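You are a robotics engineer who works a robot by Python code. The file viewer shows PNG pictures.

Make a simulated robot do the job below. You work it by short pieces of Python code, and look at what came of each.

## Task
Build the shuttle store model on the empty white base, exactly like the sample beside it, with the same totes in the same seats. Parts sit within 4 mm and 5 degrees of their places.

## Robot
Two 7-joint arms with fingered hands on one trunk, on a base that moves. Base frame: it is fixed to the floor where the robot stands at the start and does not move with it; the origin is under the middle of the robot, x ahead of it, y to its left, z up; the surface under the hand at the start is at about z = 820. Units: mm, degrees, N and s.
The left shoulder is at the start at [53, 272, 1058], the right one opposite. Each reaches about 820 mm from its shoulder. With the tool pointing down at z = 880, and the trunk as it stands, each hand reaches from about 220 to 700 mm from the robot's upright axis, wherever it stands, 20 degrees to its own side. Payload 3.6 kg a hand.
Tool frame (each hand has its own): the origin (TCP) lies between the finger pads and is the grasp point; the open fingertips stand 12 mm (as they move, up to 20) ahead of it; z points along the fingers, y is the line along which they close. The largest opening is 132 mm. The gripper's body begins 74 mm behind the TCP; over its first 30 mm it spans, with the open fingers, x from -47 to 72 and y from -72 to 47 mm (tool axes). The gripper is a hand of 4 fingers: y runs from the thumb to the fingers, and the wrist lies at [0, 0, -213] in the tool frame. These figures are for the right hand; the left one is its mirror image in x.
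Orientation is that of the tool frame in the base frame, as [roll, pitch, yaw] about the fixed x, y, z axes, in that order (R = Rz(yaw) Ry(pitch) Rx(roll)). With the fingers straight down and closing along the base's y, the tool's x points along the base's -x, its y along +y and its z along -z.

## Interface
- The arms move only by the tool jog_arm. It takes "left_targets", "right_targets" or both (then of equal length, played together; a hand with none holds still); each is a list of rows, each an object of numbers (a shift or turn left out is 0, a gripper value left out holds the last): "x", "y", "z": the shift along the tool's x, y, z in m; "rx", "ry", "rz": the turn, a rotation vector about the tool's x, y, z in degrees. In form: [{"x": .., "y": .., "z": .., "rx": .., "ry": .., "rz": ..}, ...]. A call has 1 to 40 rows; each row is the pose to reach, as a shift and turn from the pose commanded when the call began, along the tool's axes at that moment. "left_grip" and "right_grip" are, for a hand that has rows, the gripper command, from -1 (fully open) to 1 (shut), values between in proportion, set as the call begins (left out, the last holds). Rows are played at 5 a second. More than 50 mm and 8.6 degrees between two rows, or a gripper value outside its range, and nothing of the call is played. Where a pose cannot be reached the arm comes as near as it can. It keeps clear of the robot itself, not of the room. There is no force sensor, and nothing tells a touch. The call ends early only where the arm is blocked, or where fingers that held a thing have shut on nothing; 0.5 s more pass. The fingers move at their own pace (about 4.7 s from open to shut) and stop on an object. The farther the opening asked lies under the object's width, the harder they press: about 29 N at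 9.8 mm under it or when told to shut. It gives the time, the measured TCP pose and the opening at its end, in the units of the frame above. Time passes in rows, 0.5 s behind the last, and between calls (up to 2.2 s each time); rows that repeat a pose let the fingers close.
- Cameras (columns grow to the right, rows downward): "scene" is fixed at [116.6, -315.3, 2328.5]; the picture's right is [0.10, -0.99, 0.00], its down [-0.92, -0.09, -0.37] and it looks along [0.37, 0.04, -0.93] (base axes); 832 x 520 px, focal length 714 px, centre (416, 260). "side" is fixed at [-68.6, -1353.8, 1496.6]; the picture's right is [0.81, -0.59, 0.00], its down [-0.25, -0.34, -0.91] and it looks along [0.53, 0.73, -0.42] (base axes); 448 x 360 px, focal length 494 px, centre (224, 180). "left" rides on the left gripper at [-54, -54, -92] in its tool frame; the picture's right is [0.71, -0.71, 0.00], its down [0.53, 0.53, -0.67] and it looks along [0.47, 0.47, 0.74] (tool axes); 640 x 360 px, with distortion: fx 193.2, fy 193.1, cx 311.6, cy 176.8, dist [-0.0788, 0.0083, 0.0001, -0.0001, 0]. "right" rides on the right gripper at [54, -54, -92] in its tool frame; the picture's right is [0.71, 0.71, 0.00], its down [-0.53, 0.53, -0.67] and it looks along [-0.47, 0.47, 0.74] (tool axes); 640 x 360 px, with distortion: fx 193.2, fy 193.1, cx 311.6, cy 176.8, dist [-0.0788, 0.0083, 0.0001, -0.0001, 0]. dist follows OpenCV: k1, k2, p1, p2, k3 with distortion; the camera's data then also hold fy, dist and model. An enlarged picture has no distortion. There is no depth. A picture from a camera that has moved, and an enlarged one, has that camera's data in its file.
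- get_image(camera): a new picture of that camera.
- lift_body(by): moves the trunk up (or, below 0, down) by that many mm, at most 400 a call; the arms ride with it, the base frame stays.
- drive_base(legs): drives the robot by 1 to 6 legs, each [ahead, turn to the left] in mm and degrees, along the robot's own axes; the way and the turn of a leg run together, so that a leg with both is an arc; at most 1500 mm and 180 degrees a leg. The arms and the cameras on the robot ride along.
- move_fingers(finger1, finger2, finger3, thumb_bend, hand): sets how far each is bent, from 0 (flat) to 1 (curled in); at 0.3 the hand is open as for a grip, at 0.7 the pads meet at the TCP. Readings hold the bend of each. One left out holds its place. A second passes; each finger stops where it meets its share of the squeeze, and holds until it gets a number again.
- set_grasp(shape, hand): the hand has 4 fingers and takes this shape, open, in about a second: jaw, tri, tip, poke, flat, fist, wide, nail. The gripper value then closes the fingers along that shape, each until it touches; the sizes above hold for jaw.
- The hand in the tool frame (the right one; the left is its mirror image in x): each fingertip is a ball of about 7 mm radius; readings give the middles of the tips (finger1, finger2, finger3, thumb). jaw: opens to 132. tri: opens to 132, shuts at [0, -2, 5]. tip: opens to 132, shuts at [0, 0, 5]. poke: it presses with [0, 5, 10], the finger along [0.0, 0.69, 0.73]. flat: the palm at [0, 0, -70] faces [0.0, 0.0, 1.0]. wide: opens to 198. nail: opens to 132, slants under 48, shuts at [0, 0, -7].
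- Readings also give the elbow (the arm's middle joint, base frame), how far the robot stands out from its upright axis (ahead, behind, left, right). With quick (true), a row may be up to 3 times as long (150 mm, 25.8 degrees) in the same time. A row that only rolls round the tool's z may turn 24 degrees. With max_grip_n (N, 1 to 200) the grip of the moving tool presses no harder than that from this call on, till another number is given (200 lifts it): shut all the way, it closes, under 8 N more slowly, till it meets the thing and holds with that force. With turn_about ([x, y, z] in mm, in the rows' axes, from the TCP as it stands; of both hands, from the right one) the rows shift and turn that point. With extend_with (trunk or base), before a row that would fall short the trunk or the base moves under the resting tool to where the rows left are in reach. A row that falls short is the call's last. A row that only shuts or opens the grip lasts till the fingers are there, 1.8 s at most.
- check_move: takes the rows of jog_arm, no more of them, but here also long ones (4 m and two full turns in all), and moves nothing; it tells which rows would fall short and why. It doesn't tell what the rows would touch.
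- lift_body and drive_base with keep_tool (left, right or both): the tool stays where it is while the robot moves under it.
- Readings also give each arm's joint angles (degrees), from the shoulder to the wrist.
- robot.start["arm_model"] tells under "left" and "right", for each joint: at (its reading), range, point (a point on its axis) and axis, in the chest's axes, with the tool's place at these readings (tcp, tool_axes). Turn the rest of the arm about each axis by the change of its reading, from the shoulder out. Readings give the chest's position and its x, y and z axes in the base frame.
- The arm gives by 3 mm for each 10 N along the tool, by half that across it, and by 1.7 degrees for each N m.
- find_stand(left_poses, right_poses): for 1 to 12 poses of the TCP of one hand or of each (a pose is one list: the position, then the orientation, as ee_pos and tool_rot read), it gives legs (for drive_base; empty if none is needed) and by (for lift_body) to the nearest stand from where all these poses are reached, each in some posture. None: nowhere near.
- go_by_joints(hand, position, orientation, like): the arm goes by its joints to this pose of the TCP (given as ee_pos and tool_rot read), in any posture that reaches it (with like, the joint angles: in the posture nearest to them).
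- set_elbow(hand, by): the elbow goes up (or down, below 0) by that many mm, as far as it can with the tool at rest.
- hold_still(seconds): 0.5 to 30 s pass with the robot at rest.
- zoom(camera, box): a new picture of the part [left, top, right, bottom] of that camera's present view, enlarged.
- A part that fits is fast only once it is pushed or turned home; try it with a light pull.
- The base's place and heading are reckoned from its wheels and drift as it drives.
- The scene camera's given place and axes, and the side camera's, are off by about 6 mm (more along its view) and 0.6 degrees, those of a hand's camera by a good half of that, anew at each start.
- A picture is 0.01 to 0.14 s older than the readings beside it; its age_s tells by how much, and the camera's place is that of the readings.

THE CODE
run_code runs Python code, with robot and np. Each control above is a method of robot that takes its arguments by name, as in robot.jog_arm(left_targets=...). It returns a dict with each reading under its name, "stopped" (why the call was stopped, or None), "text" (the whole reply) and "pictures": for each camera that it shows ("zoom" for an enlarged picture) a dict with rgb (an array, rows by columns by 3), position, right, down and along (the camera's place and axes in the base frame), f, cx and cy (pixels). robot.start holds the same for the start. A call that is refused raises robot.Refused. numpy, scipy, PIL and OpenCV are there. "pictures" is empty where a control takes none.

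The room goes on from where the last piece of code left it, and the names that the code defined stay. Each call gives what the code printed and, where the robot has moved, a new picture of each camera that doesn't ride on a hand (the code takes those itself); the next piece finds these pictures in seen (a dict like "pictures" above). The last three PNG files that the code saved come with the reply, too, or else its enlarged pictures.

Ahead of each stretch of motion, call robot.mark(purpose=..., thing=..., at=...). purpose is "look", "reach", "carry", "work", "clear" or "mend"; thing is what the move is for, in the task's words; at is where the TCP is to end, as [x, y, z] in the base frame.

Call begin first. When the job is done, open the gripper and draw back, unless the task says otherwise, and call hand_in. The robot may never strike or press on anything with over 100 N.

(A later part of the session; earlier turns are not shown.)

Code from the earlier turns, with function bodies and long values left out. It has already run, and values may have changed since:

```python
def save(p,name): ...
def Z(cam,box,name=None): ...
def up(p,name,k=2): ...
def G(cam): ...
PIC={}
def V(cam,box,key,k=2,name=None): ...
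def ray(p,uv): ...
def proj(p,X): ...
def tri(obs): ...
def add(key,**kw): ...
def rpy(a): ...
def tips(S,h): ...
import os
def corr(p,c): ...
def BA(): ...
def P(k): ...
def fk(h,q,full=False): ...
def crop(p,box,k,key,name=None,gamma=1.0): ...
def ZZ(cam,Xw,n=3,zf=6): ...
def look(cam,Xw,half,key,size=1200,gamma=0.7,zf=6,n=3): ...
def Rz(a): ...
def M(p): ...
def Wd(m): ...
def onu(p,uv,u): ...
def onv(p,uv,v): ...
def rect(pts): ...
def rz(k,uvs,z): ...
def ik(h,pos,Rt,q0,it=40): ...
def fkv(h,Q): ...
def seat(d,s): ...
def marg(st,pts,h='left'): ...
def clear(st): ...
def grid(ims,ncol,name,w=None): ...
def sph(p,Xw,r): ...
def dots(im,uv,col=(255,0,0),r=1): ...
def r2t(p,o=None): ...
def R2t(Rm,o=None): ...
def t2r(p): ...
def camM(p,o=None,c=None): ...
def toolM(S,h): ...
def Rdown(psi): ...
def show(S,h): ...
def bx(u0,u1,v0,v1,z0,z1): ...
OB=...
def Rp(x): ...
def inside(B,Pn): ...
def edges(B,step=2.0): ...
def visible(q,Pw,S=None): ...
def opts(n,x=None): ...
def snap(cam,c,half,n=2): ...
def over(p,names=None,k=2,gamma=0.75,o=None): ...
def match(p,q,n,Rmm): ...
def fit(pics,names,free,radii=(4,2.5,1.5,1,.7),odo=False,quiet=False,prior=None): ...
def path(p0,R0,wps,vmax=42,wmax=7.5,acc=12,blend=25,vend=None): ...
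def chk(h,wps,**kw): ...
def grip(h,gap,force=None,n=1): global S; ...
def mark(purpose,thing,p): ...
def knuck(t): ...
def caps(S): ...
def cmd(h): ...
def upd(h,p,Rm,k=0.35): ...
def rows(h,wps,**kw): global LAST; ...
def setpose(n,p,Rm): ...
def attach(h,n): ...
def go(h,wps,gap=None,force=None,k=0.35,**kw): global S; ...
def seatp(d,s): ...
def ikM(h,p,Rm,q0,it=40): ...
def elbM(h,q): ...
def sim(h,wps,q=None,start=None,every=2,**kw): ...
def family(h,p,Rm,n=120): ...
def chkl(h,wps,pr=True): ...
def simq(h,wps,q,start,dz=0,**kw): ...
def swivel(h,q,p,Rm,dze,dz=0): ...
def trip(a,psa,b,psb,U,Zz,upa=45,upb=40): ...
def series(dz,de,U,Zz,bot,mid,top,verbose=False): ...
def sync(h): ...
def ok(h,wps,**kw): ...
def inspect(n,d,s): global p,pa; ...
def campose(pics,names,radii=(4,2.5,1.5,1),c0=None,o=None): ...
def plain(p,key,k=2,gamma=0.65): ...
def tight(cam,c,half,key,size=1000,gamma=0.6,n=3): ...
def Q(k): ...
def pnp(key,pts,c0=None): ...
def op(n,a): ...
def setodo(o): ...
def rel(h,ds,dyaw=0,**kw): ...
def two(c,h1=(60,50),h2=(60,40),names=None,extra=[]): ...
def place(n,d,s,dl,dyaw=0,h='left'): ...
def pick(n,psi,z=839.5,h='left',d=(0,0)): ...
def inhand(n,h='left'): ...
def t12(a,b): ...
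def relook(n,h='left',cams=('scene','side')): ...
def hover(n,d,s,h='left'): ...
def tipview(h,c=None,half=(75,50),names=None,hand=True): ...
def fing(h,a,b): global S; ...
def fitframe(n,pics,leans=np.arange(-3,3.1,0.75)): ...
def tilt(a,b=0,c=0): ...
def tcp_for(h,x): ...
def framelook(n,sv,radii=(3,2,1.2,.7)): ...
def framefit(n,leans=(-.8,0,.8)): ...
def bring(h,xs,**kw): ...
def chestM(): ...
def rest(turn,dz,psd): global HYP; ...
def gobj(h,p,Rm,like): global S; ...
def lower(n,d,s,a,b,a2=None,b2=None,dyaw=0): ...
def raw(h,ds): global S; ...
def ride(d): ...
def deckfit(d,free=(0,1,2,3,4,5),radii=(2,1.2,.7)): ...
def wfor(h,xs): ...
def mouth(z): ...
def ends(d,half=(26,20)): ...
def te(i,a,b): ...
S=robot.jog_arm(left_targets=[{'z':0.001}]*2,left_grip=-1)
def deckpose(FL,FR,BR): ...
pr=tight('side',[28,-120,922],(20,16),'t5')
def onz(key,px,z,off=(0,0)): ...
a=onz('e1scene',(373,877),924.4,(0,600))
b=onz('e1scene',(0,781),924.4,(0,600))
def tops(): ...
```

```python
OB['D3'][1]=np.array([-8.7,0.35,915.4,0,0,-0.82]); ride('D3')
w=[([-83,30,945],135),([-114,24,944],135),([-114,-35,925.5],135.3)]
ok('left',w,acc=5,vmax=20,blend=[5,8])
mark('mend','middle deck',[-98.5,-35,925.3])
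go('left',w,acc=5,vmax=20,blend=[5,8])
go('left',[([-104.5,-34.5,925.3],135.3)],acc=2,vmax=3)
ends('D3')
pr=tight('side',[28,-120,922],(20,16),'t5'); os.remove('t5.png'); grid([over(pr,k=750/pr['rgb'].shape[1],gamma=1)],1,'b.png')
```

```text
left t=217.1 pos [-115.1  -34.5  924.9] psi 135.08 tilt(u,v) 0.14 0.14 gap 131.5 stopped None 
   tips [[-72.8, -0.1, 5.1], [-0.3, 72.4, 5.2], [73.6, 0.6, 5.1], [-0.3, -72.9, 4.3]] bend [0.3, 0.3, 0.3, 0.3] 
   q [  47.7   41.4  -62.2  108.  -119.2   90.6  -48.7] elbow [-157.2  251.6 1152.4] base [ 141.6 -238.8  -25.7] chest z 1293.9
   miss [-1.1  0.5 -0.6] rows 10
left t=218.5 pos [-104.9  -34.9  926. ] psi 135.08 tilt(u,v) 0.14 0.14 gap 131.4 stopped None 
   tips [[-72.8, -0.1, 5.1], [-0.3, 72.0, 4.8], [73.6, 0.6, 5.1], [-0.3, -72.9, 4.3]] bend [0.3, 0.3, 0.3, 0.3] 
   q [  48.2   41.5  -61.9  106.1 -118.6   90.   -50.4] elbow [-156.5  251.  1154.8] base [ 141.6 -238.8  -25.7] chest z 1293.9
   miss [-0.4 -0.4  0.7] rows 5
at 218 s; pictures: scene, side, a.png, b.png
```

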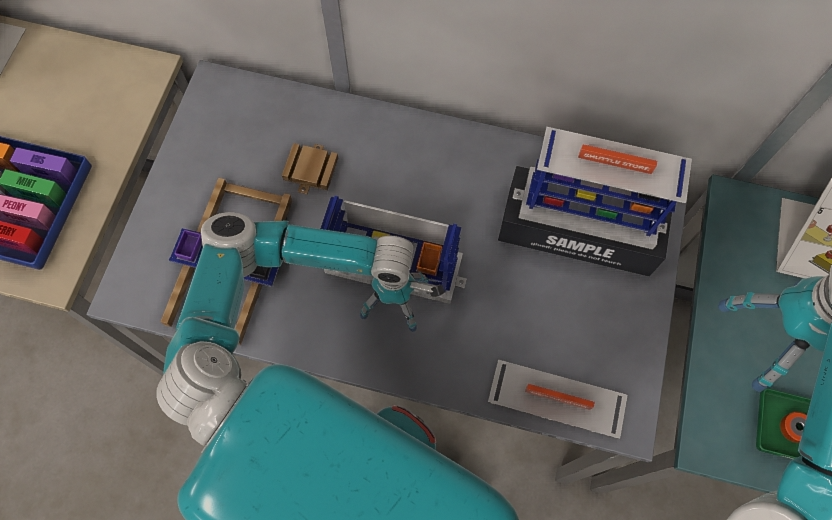

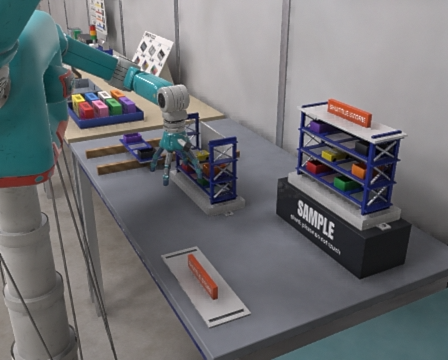

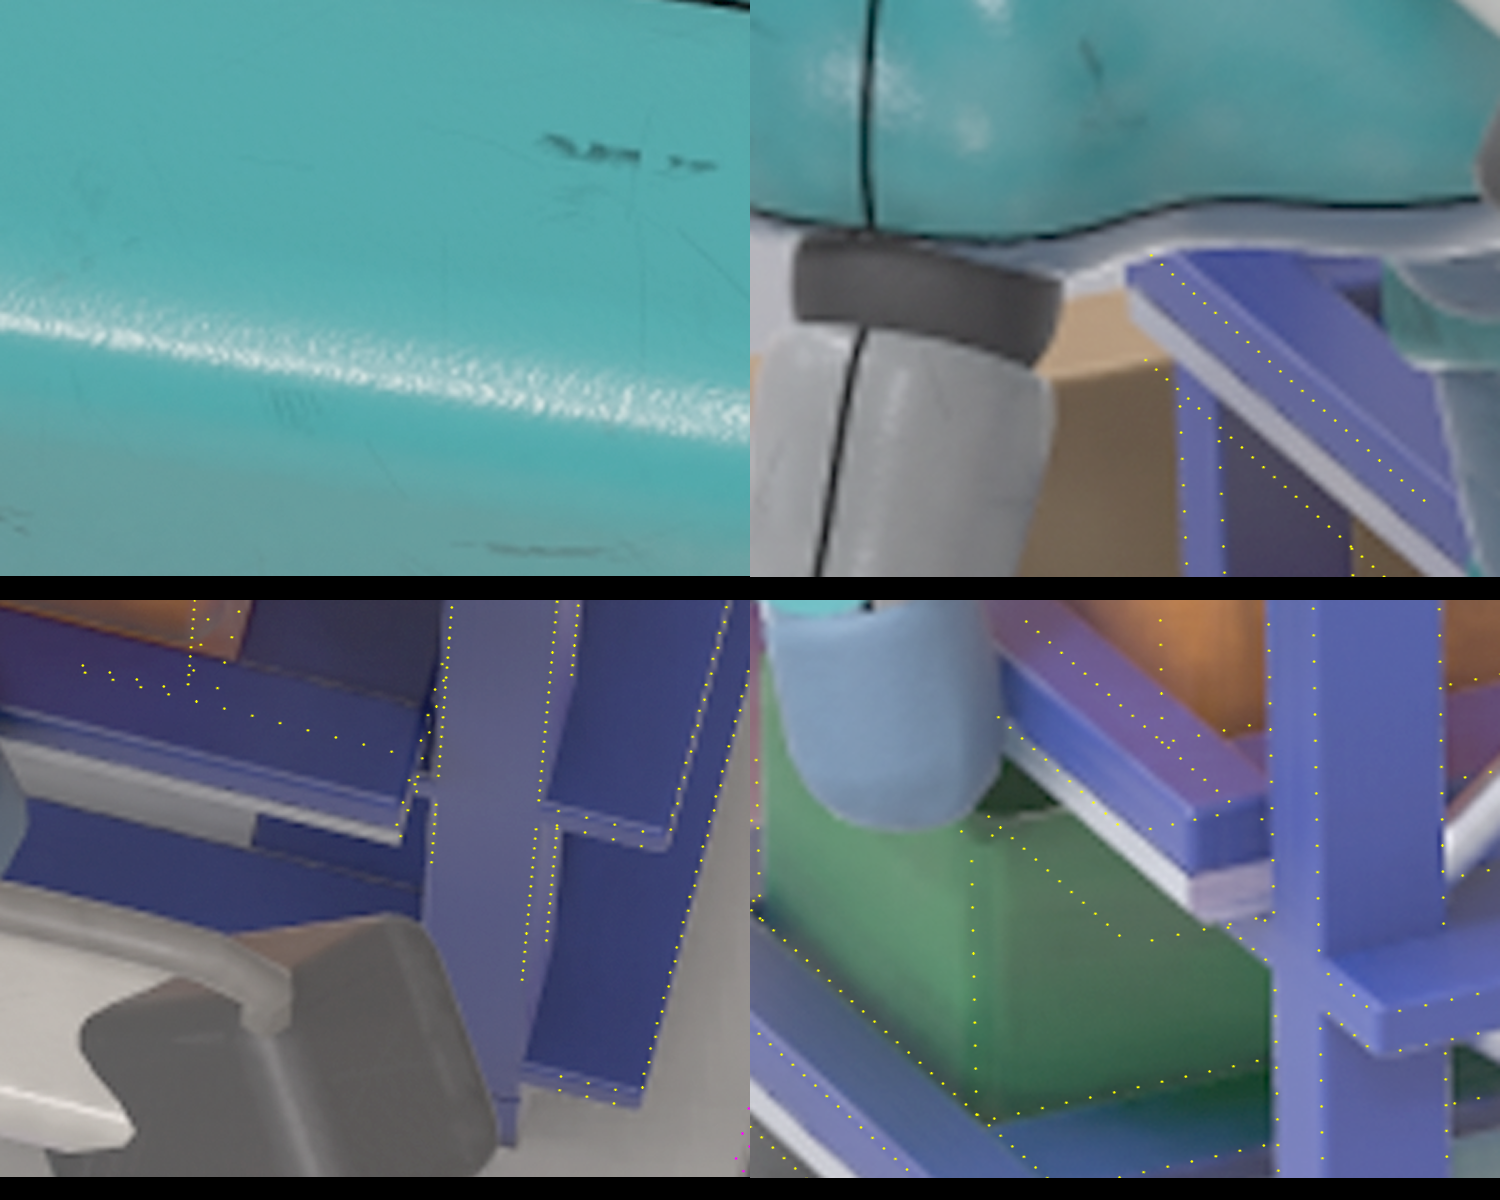

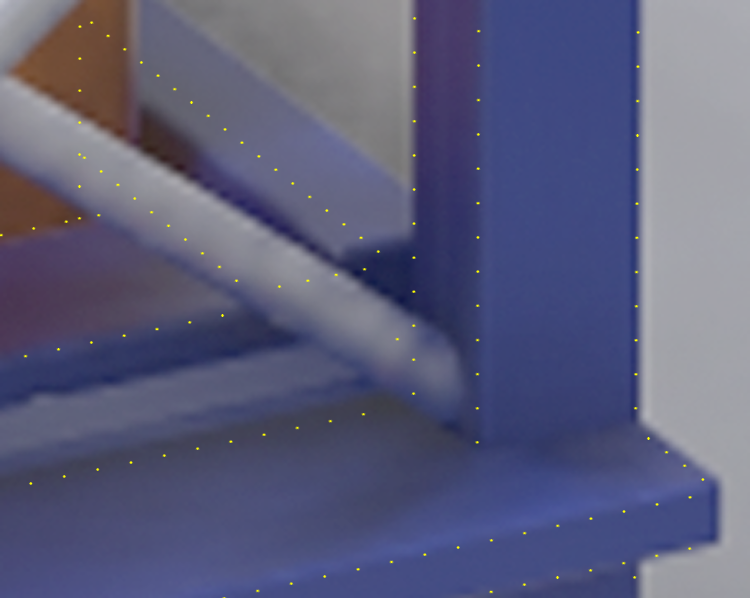

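```python
te(1,(402,805),(1192,813))
go('left',[([-98.3,-34.7,925.3],135.1)],acc=2,vmax=3)
OB['D3'][1]=np.array([0.3,0.3,915.4,0,0,0.]); ride('D3'); ends('D3')
```

```text
(array([ -45.1, -118.8,  924.5]), [0.1, 0.1])
left t=219.4 pos [-99.3 -33.7 925.1] psi 135.18 tilt(u,v) 0.21 0.07 gap 131.7 stopped None 
   tips [[-72.8, -0.1, 5.1], [0.2, 73.2, 5.0], [73.6, 0.6, 5.1], [-0.3, -72.9, 4.3]] bend [0.3, 0.3, 0.3, 0.3] 
   q [  48.6   41.4  -61.8  104.8 -118.3   89.7  -51.3] elbow [-156.7  245.8 1153.4] base [ 141.6 -238.8  -25.7] chest z 1293.9
   miss [-1.   1.  -0.2] rows 4
at 219 s; pictures: scene, side, a.png
```

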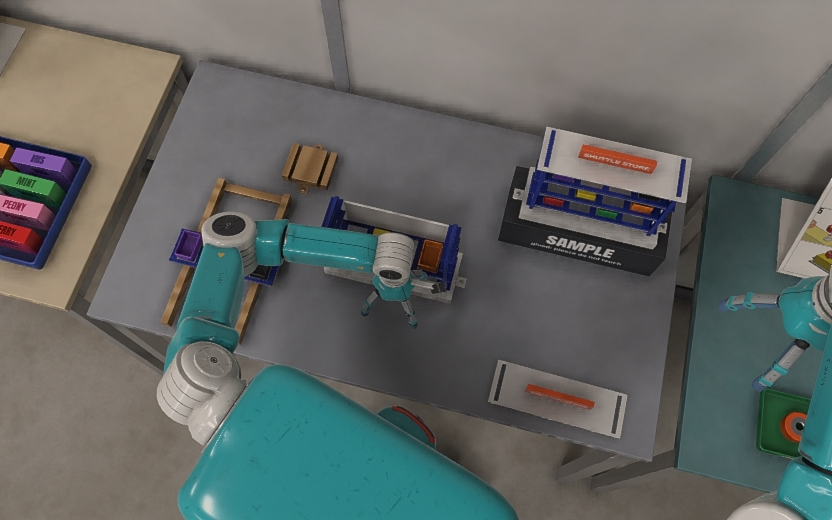

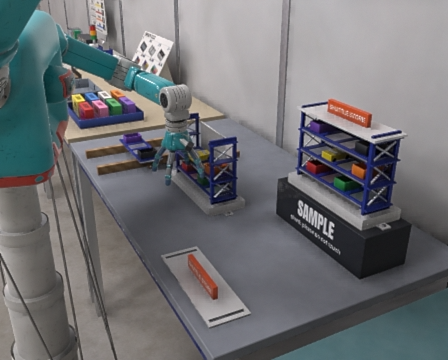

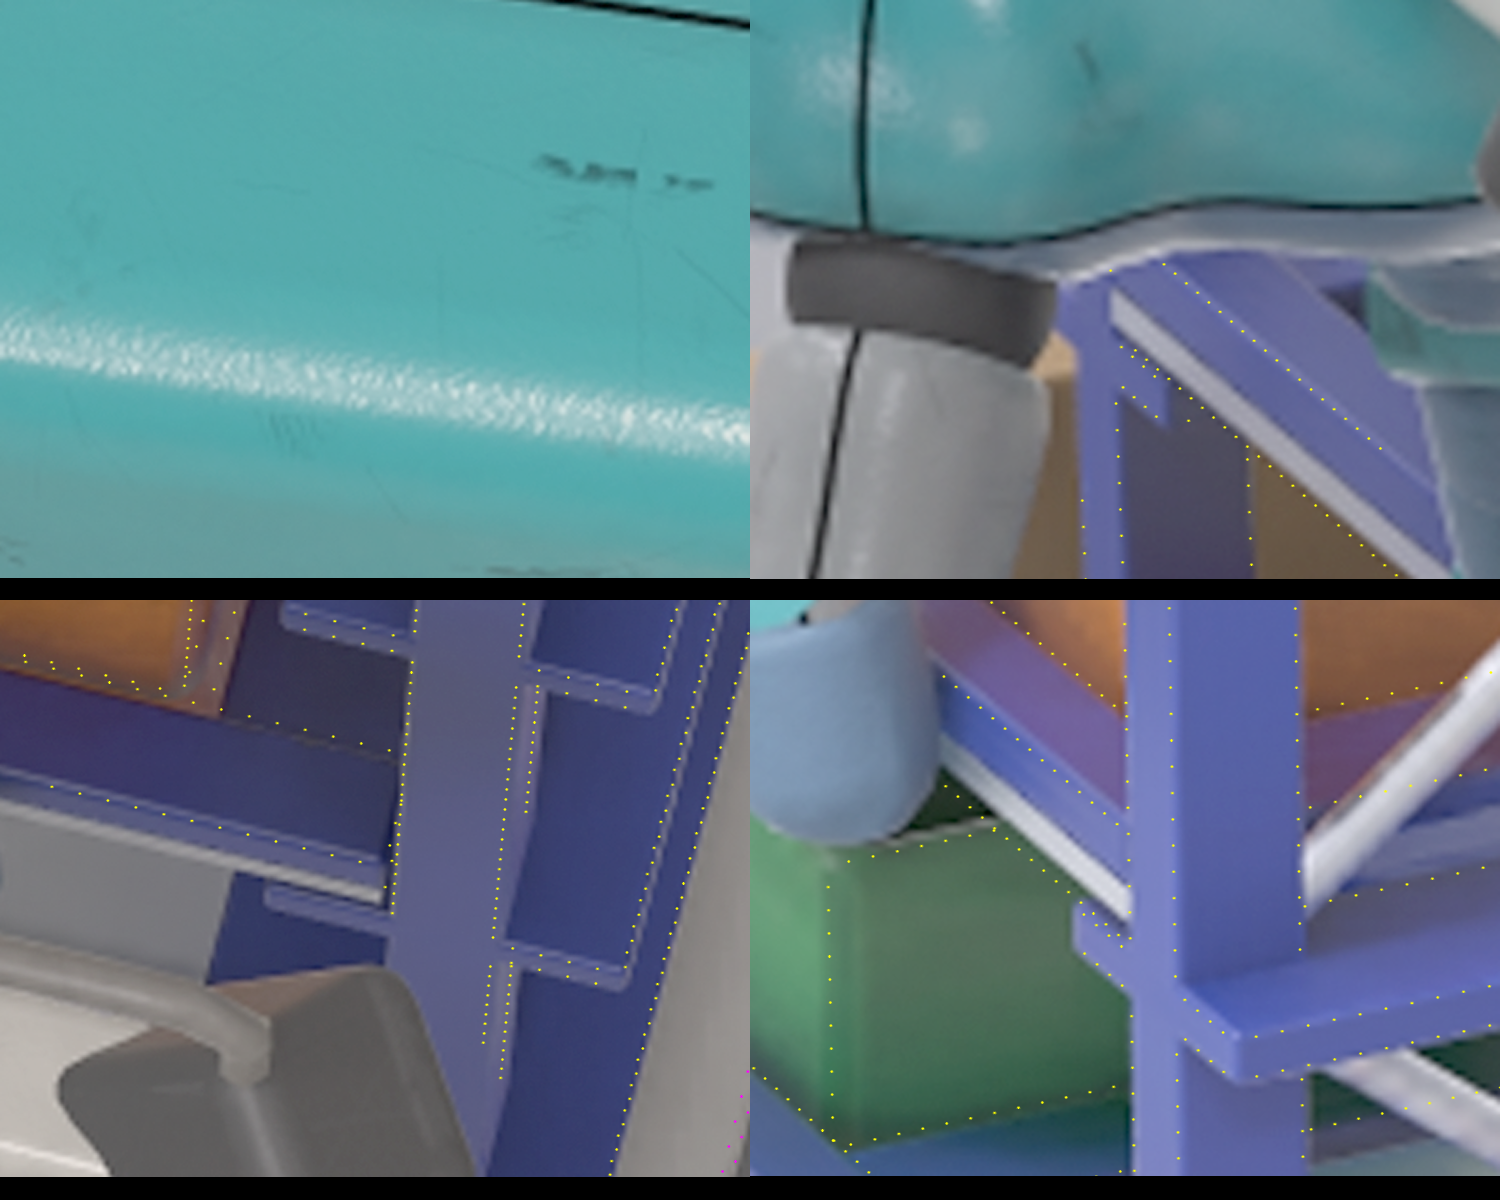

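```python
OB['D3'][1]=np.array([-0.1,0.0,915.4,0,0,0.3]); ride('D3')
x=OB['D2'][1]; print(x)
w=[([-135,-15,925],135),([-130,270,910],135),([x[0],x[1]+5,903],134.8),([x[0],x[1]+5,878],134.8)]
ok('left',w,blend=[25,40,15])
mark('reach','top deck',[x[0],x[1]+5,857.5])
go('left',w,blend=[25,40,15])
def frames(z=976,free=(0,1,3,4,5)):
    for n in('F1','F2'):
        c=OB[n][1][:3]+[0,0,120]; ps=[snap(cam,c+[0,0,dz],70) for cam in('scene','side') for dz in(-50,50)]
        fit(ps,n,(3,),radii=(2.5,1.5),quiet=True); fit(ps,n,free,radii=(1,.6))
        print('inner face',op(n,[-35,-3.65*np.sign(c[1]),z-822.3]),op(n,[30,-3.65*np.sign(c[1]),z-822.3]),'tongue top',op(n,[0,0,212.2]))
frames(); tops(); os.replace('a.png','b.png')
tipview('left',half=(95,65),hand=False)
```

```text
[-85.3 358.2 849.3   0.    0.   -0.2]
left t=222.8 pos [-86.2 364.4 876.3] psi 135.18 tilt(u,v) -0.28 -0.14 gap 131.7 stopped None 
   tips [[-72.8, -0.1, 5.1], [0.2, 73.2, 5.0], [73.6, 0.6, 5.1], [-0.3, -72.9, 4.3]] bend [0.3, 0.3, 0.3, 0.3] 
   q [  18.    88.9  -56.8   96.   -95.1   50.2 -105. ] elbow [-292.8  450.1 1276.8] base [ 141.6 -238.8  -25.7] chest z 1293.9
   miss [-0.9  1.2 -1.7] rows 15
fit ['F1'] [-0.25, 124.58, 822.4, 0.4, -0.03, -0.28] change [-0.05, 0.08, 0.0, 0.08, -0.03, -0.08] n 1849 med 0.12
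inner face [-35.4 120.  976.1] [ 29.6 119.7 976.1] tongue top [  -0.4  123.1 1034.6]
fit ['F2'] [0.35, -125.24, 822.2, -0.79, -0.11, 0.02] change [0.35, -0.14, 0.0, -0.03, -0.11, 0.22] n 2346 med 0.13
inner face [ -34.9 -119.5  975.8] [  30.1 -119.5  975.9] tongue top [  -0.  -122.3 1034.4]
at 223 s; pictures: scene, side, b.png, a.png
```

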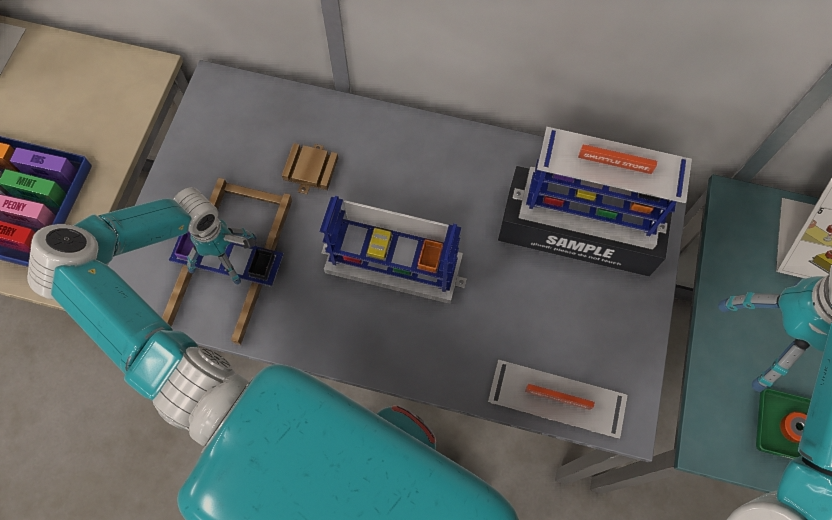

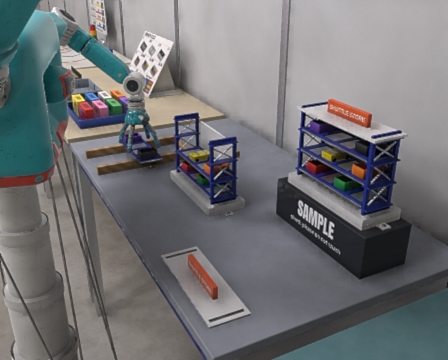

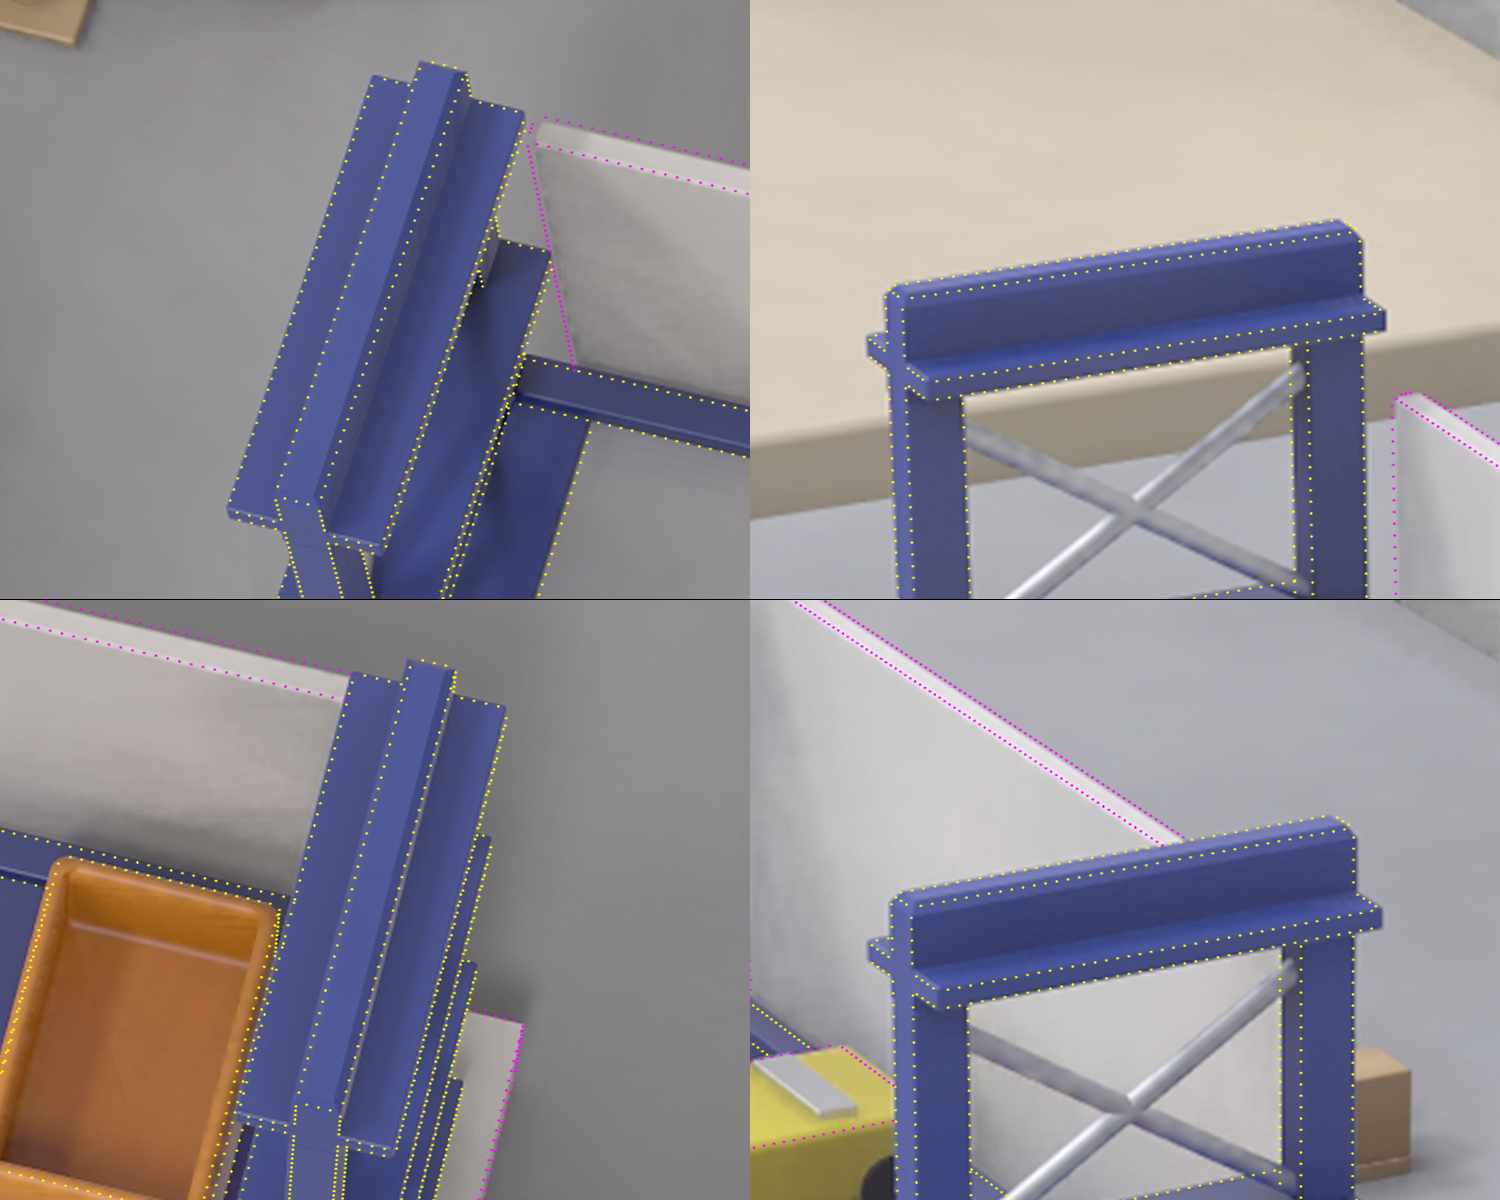

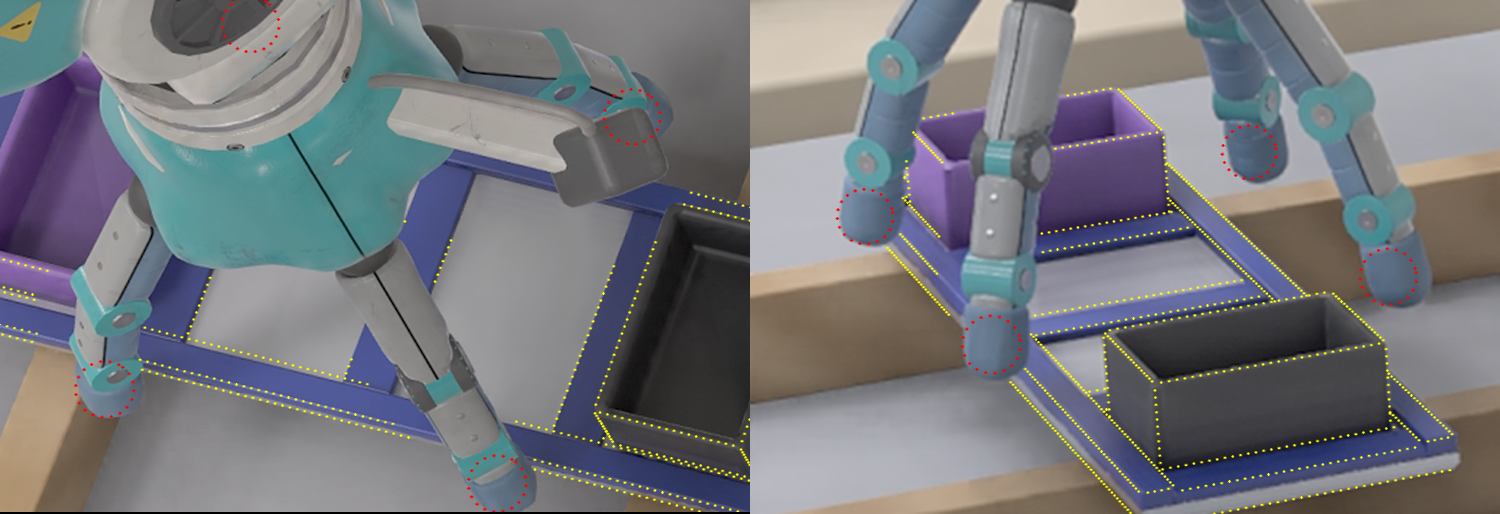

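```python
go('left',[([x[0]-.7,x[1]+4.5,858.0],134.8)],vmax=20,acc=6,k=.5)
p,_=toolM(S,'left')
if abs(p[0]+.7-x[0])<2.5 and 855.5<p[2]<859.8: fing('left',.39,.39)
tipview('left',half=(95,65),hand=False)
```

```text
left t=223.8 pos [-86.9 361.4 856.2] psi 135.18 tilt(u,v) -0.35 -0.07 gap 131.7 stopped None 
   tips [[-72.8, -0.1, 5.1], [0.2, 73.2, 5.0], [73.6, 0.6, 5.1], [-0.3, -72.9, 4.3]] bend [0.3, 0.3, 0.3, 0.3] 
   q [  17.7   86.   -57.6   93.7  -96.9   49.4 -104.9] elbow [-287.9  448.2 1258. ] base [ 141.6 -238.8  -25.7] chest z 1293.9
   miss [-0.9 -1.3 -1.8] rows 4
left t=225.1 pos [-86.9 361.3 856.1] psi 134.88 tilt(u,v) -0.14 0.14 gap 79.3 stopped None 
   tips [[-65.4, -0.3, 5.7], [0.3, 64.9, 4.5], [63.1, 0.0, 5.8], [-0.2, -67.8, 5.0]] bend [0.35, 0.35, 0.36, 0.33] 
   q [  17.9   85.9  -57.7   93.8  -97.3   49.7 -104.7] elbow [-287.9  448.2 1258. ] base [ 141.6 -238.8  -25.7] chest z 1293.9
at 225 s; pictures: scene, side, a.png
```

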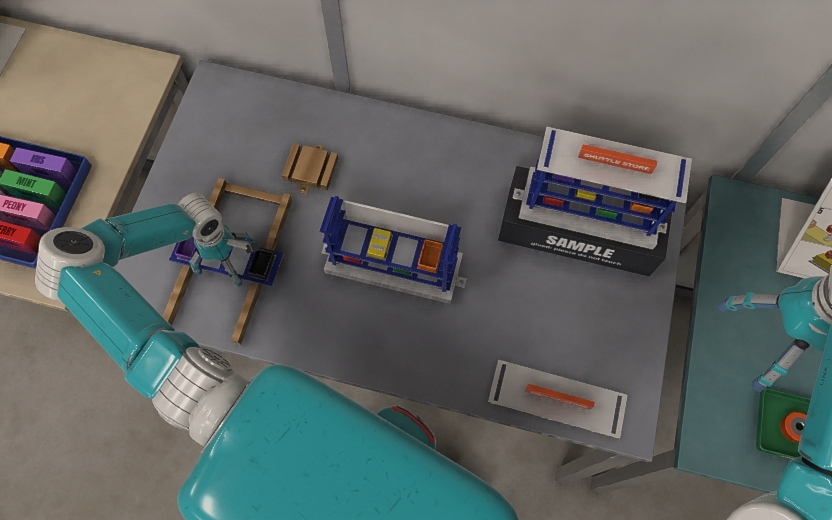

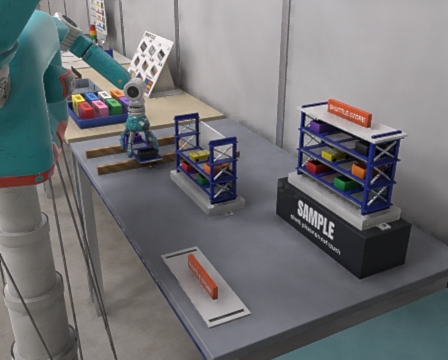

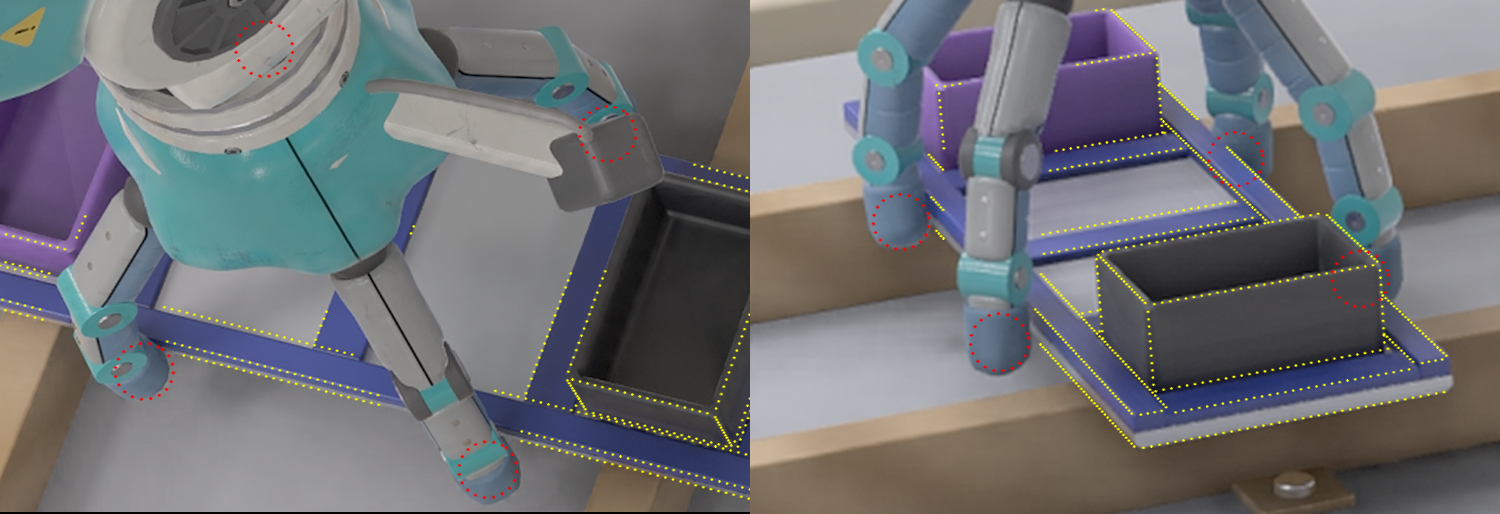

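```python
attach('left','D2')
mark('carry','top deck',[-28,4,978])
rel('left',[(0,0,18)],vmax=8,acc=3)
ride('D2'); OB['D2'][1][3]+=.5; attach('left','D2')
assert S['left_finger_gap']>68
w=wfor('left',[[-142,280,885,0,0,0],[-138,8,972,0,0,-2],[-91,-0.8,976.5,0,0,-2]])
ok('left',w,vmax=36,acc=8,blend=[40,40])
go('left',w,vmax=36,acc=8,blend=[40,40]); ride('D2'); print(OB['D2'][1])
ends('D2'); os.replace('a.png','b.png'); two(op('D2',[39.6,-119,4])+[5,0,0],h1=(22,18),h2=(26,20))
```

```text
in hand [-3.4 -1.   6.8]
left t=226.6 pos [-86.3 364.1 875.2] psi 134.88 tilt(u,v) -0.07 0.21 gap 72.4 stopped None 
   tips [[-63.8, -0.3, 4.6], [-0.6, 65.8, 4.0], [58.3, -0.1, 4.8], [0.3, -60.2, 4.8]] bend [0.36, 0.34, 0.38, 0.37] 
   q [  18.    88.6  -56.9   96.3  -95.8   50.6 -104.6] elbow [-292.5  453.4 1278.1] base [ 141.6 -238.8  -25.7] chest z 1293.9
   miss [0.1 2.  0.1] rows 5
in hand [-3.4 -1.   6.8]
left t=230.5 pos [-92.8   0.2 982. ] psi 132.98 tilt(u,v) -0.49 0.09 gap 72.4 stopped None 
   tips [[-63.8, -0.3, 4.6], [-0.6, 65.8, 4.0], [58.3, -0.1, 4.8], [-0.1, -59.5, 5.8]] bend [0.36, 0.34, 0.38, 0.37] 
   q [  50.5   50.2  -57.   112.9 -110.8   92.8  -53.8] elbow [-150.3  286.5 1191.4] base [ 141.6 -238.8  -25.7] chest z 1293.9
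   miss [-0.3 -2.2 -1.3] rows 17
[-91.3  -3.  975.2   0.1  -0.1  -2.1]
at 230 s; pictures: scene, side, b.png, a.png
```

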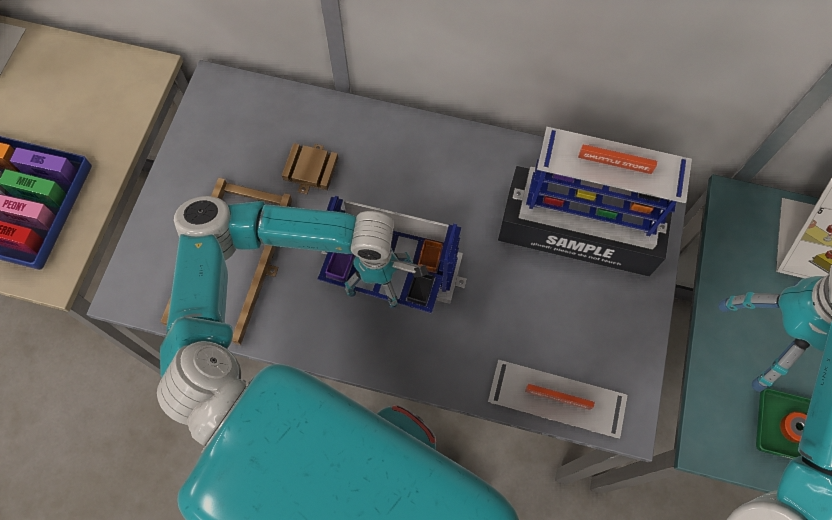

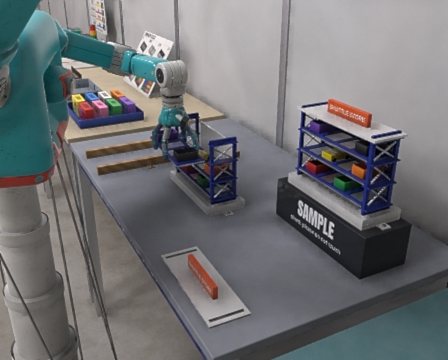

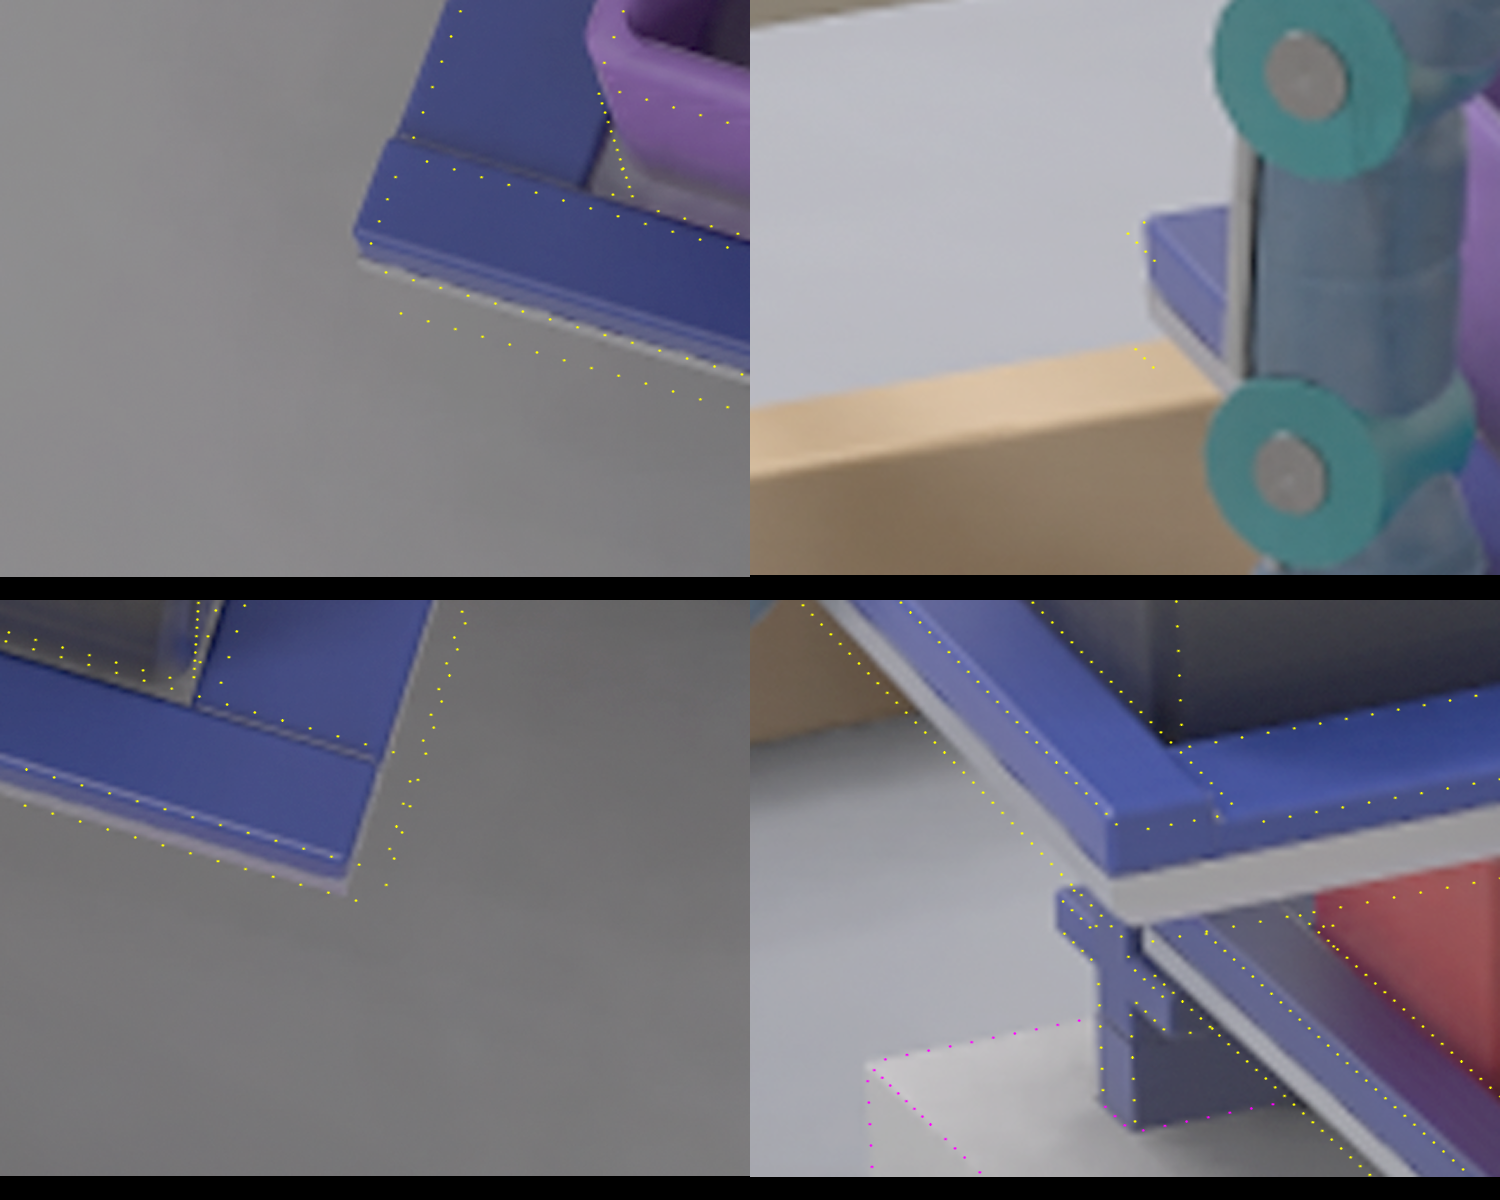

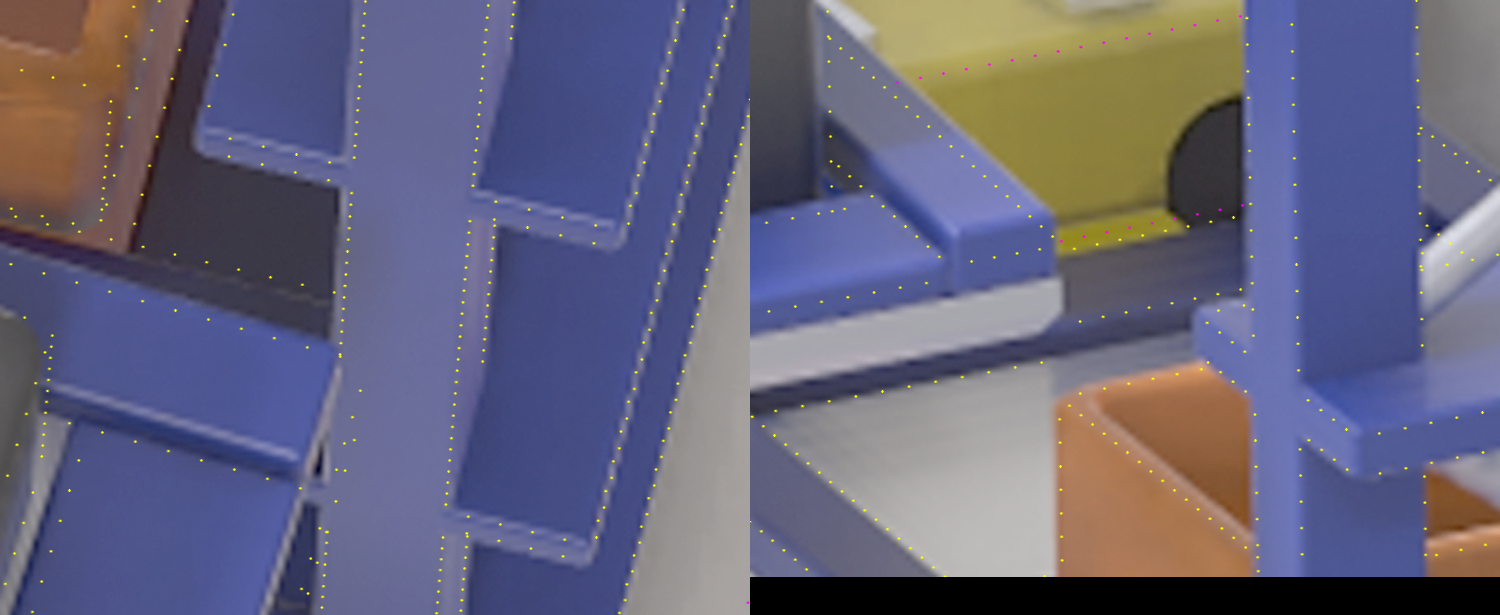

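```python
setpose('D2',*deckpose(te(0,(351,232),(1142,220)),te(1,(345,860),(1110,816)),t12((337,347),(1053,214)))); ride('D2'); print(OB['D2'][1], op('D2',[39.6,119.15,0]),op('D2',[39.6,-119.15,0]))
```

```text
(array([-124.2,  119.6,  983.6]), [0.1, 0.1])
(array([-135.1, -118.4,  983.6]), [0.0, 0.0])
(array([ -56.1, -122.1,  985. ]), [0.1, 0.1])
res [[-0.0, -0.0, -0.0], [0.0, 0.1, 0.0], [-0.0, -0.0, -0.0]]
[-89.9  -1.3 975.3  -0.1  -1.   -2.6] [-44.9 115.9 976. ] [ -55.9 -122.1  976. ]
at 230 s; pictures: none, as the robot has not moved
```

```python
bring('left',[[-79,0.0,975.8,0,-.7,-2.6],[-79,4.6,975.8,0,-.7,-2.6]],acc=2,vmax=3,blend=2)
ride('D2'); print(OB['D2'][1]); frames(free=(3,))
ends('D2'); os.replace('a.png','b.png'); tops()
```

```text
in hand [-3.   1.2  6.7]
left t=232.2 pos [-81.5   9.2 983. ] psi 133.08 tilt(u,v) -0.68 0.73 gap 72.4 stopped None 
   tips [[-63.8, -0.3, 4.6], [-0.6, 65.8, 4.0], [58.3, -0.1, 4.8], [-0.1, -59.5, 5.8]] bend [0.36, 0.34, 0.38, 0.37] 
   q [  50.5   51.3  -56.3  111.2 -109.6   92.2  -56.3] elbow [-153.4  288.9 1194.9] base [ 141.6 -238.8  -25.7] chest z 1293.9
   miss [ 0.2  1.7 -0.4] rows 7
[-78.7   7.7 976.3  -0.3  -0.4  -2.5]
fit ['F1'] [-0.25, 124.58, 822.4, -0.83, -0.03, -0.28] change [0.0, 0.0, 0.0, 0.02, 0.0, 0.0] n 182 med 0.13
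inner face [-35.4 123.3 976.1] [ 29.6 123.  976.2] tongue top [  -0.4  127.7 1034.6]
fit ['F2'] [0.35, -125.24, 822.2, -0.91, -0.11, 0.02] change [0.0, 0.0, 0.0, 0.03, 0.0, 0.0] n 2256 med 0.13
inner face [ -34.9 -119.1  975.8] [  30.1 -119.1  975.9] tongue top [  -0.  -121.9 1034.4]
at 232 s; pictures: scene, side, b.png, a.png
```

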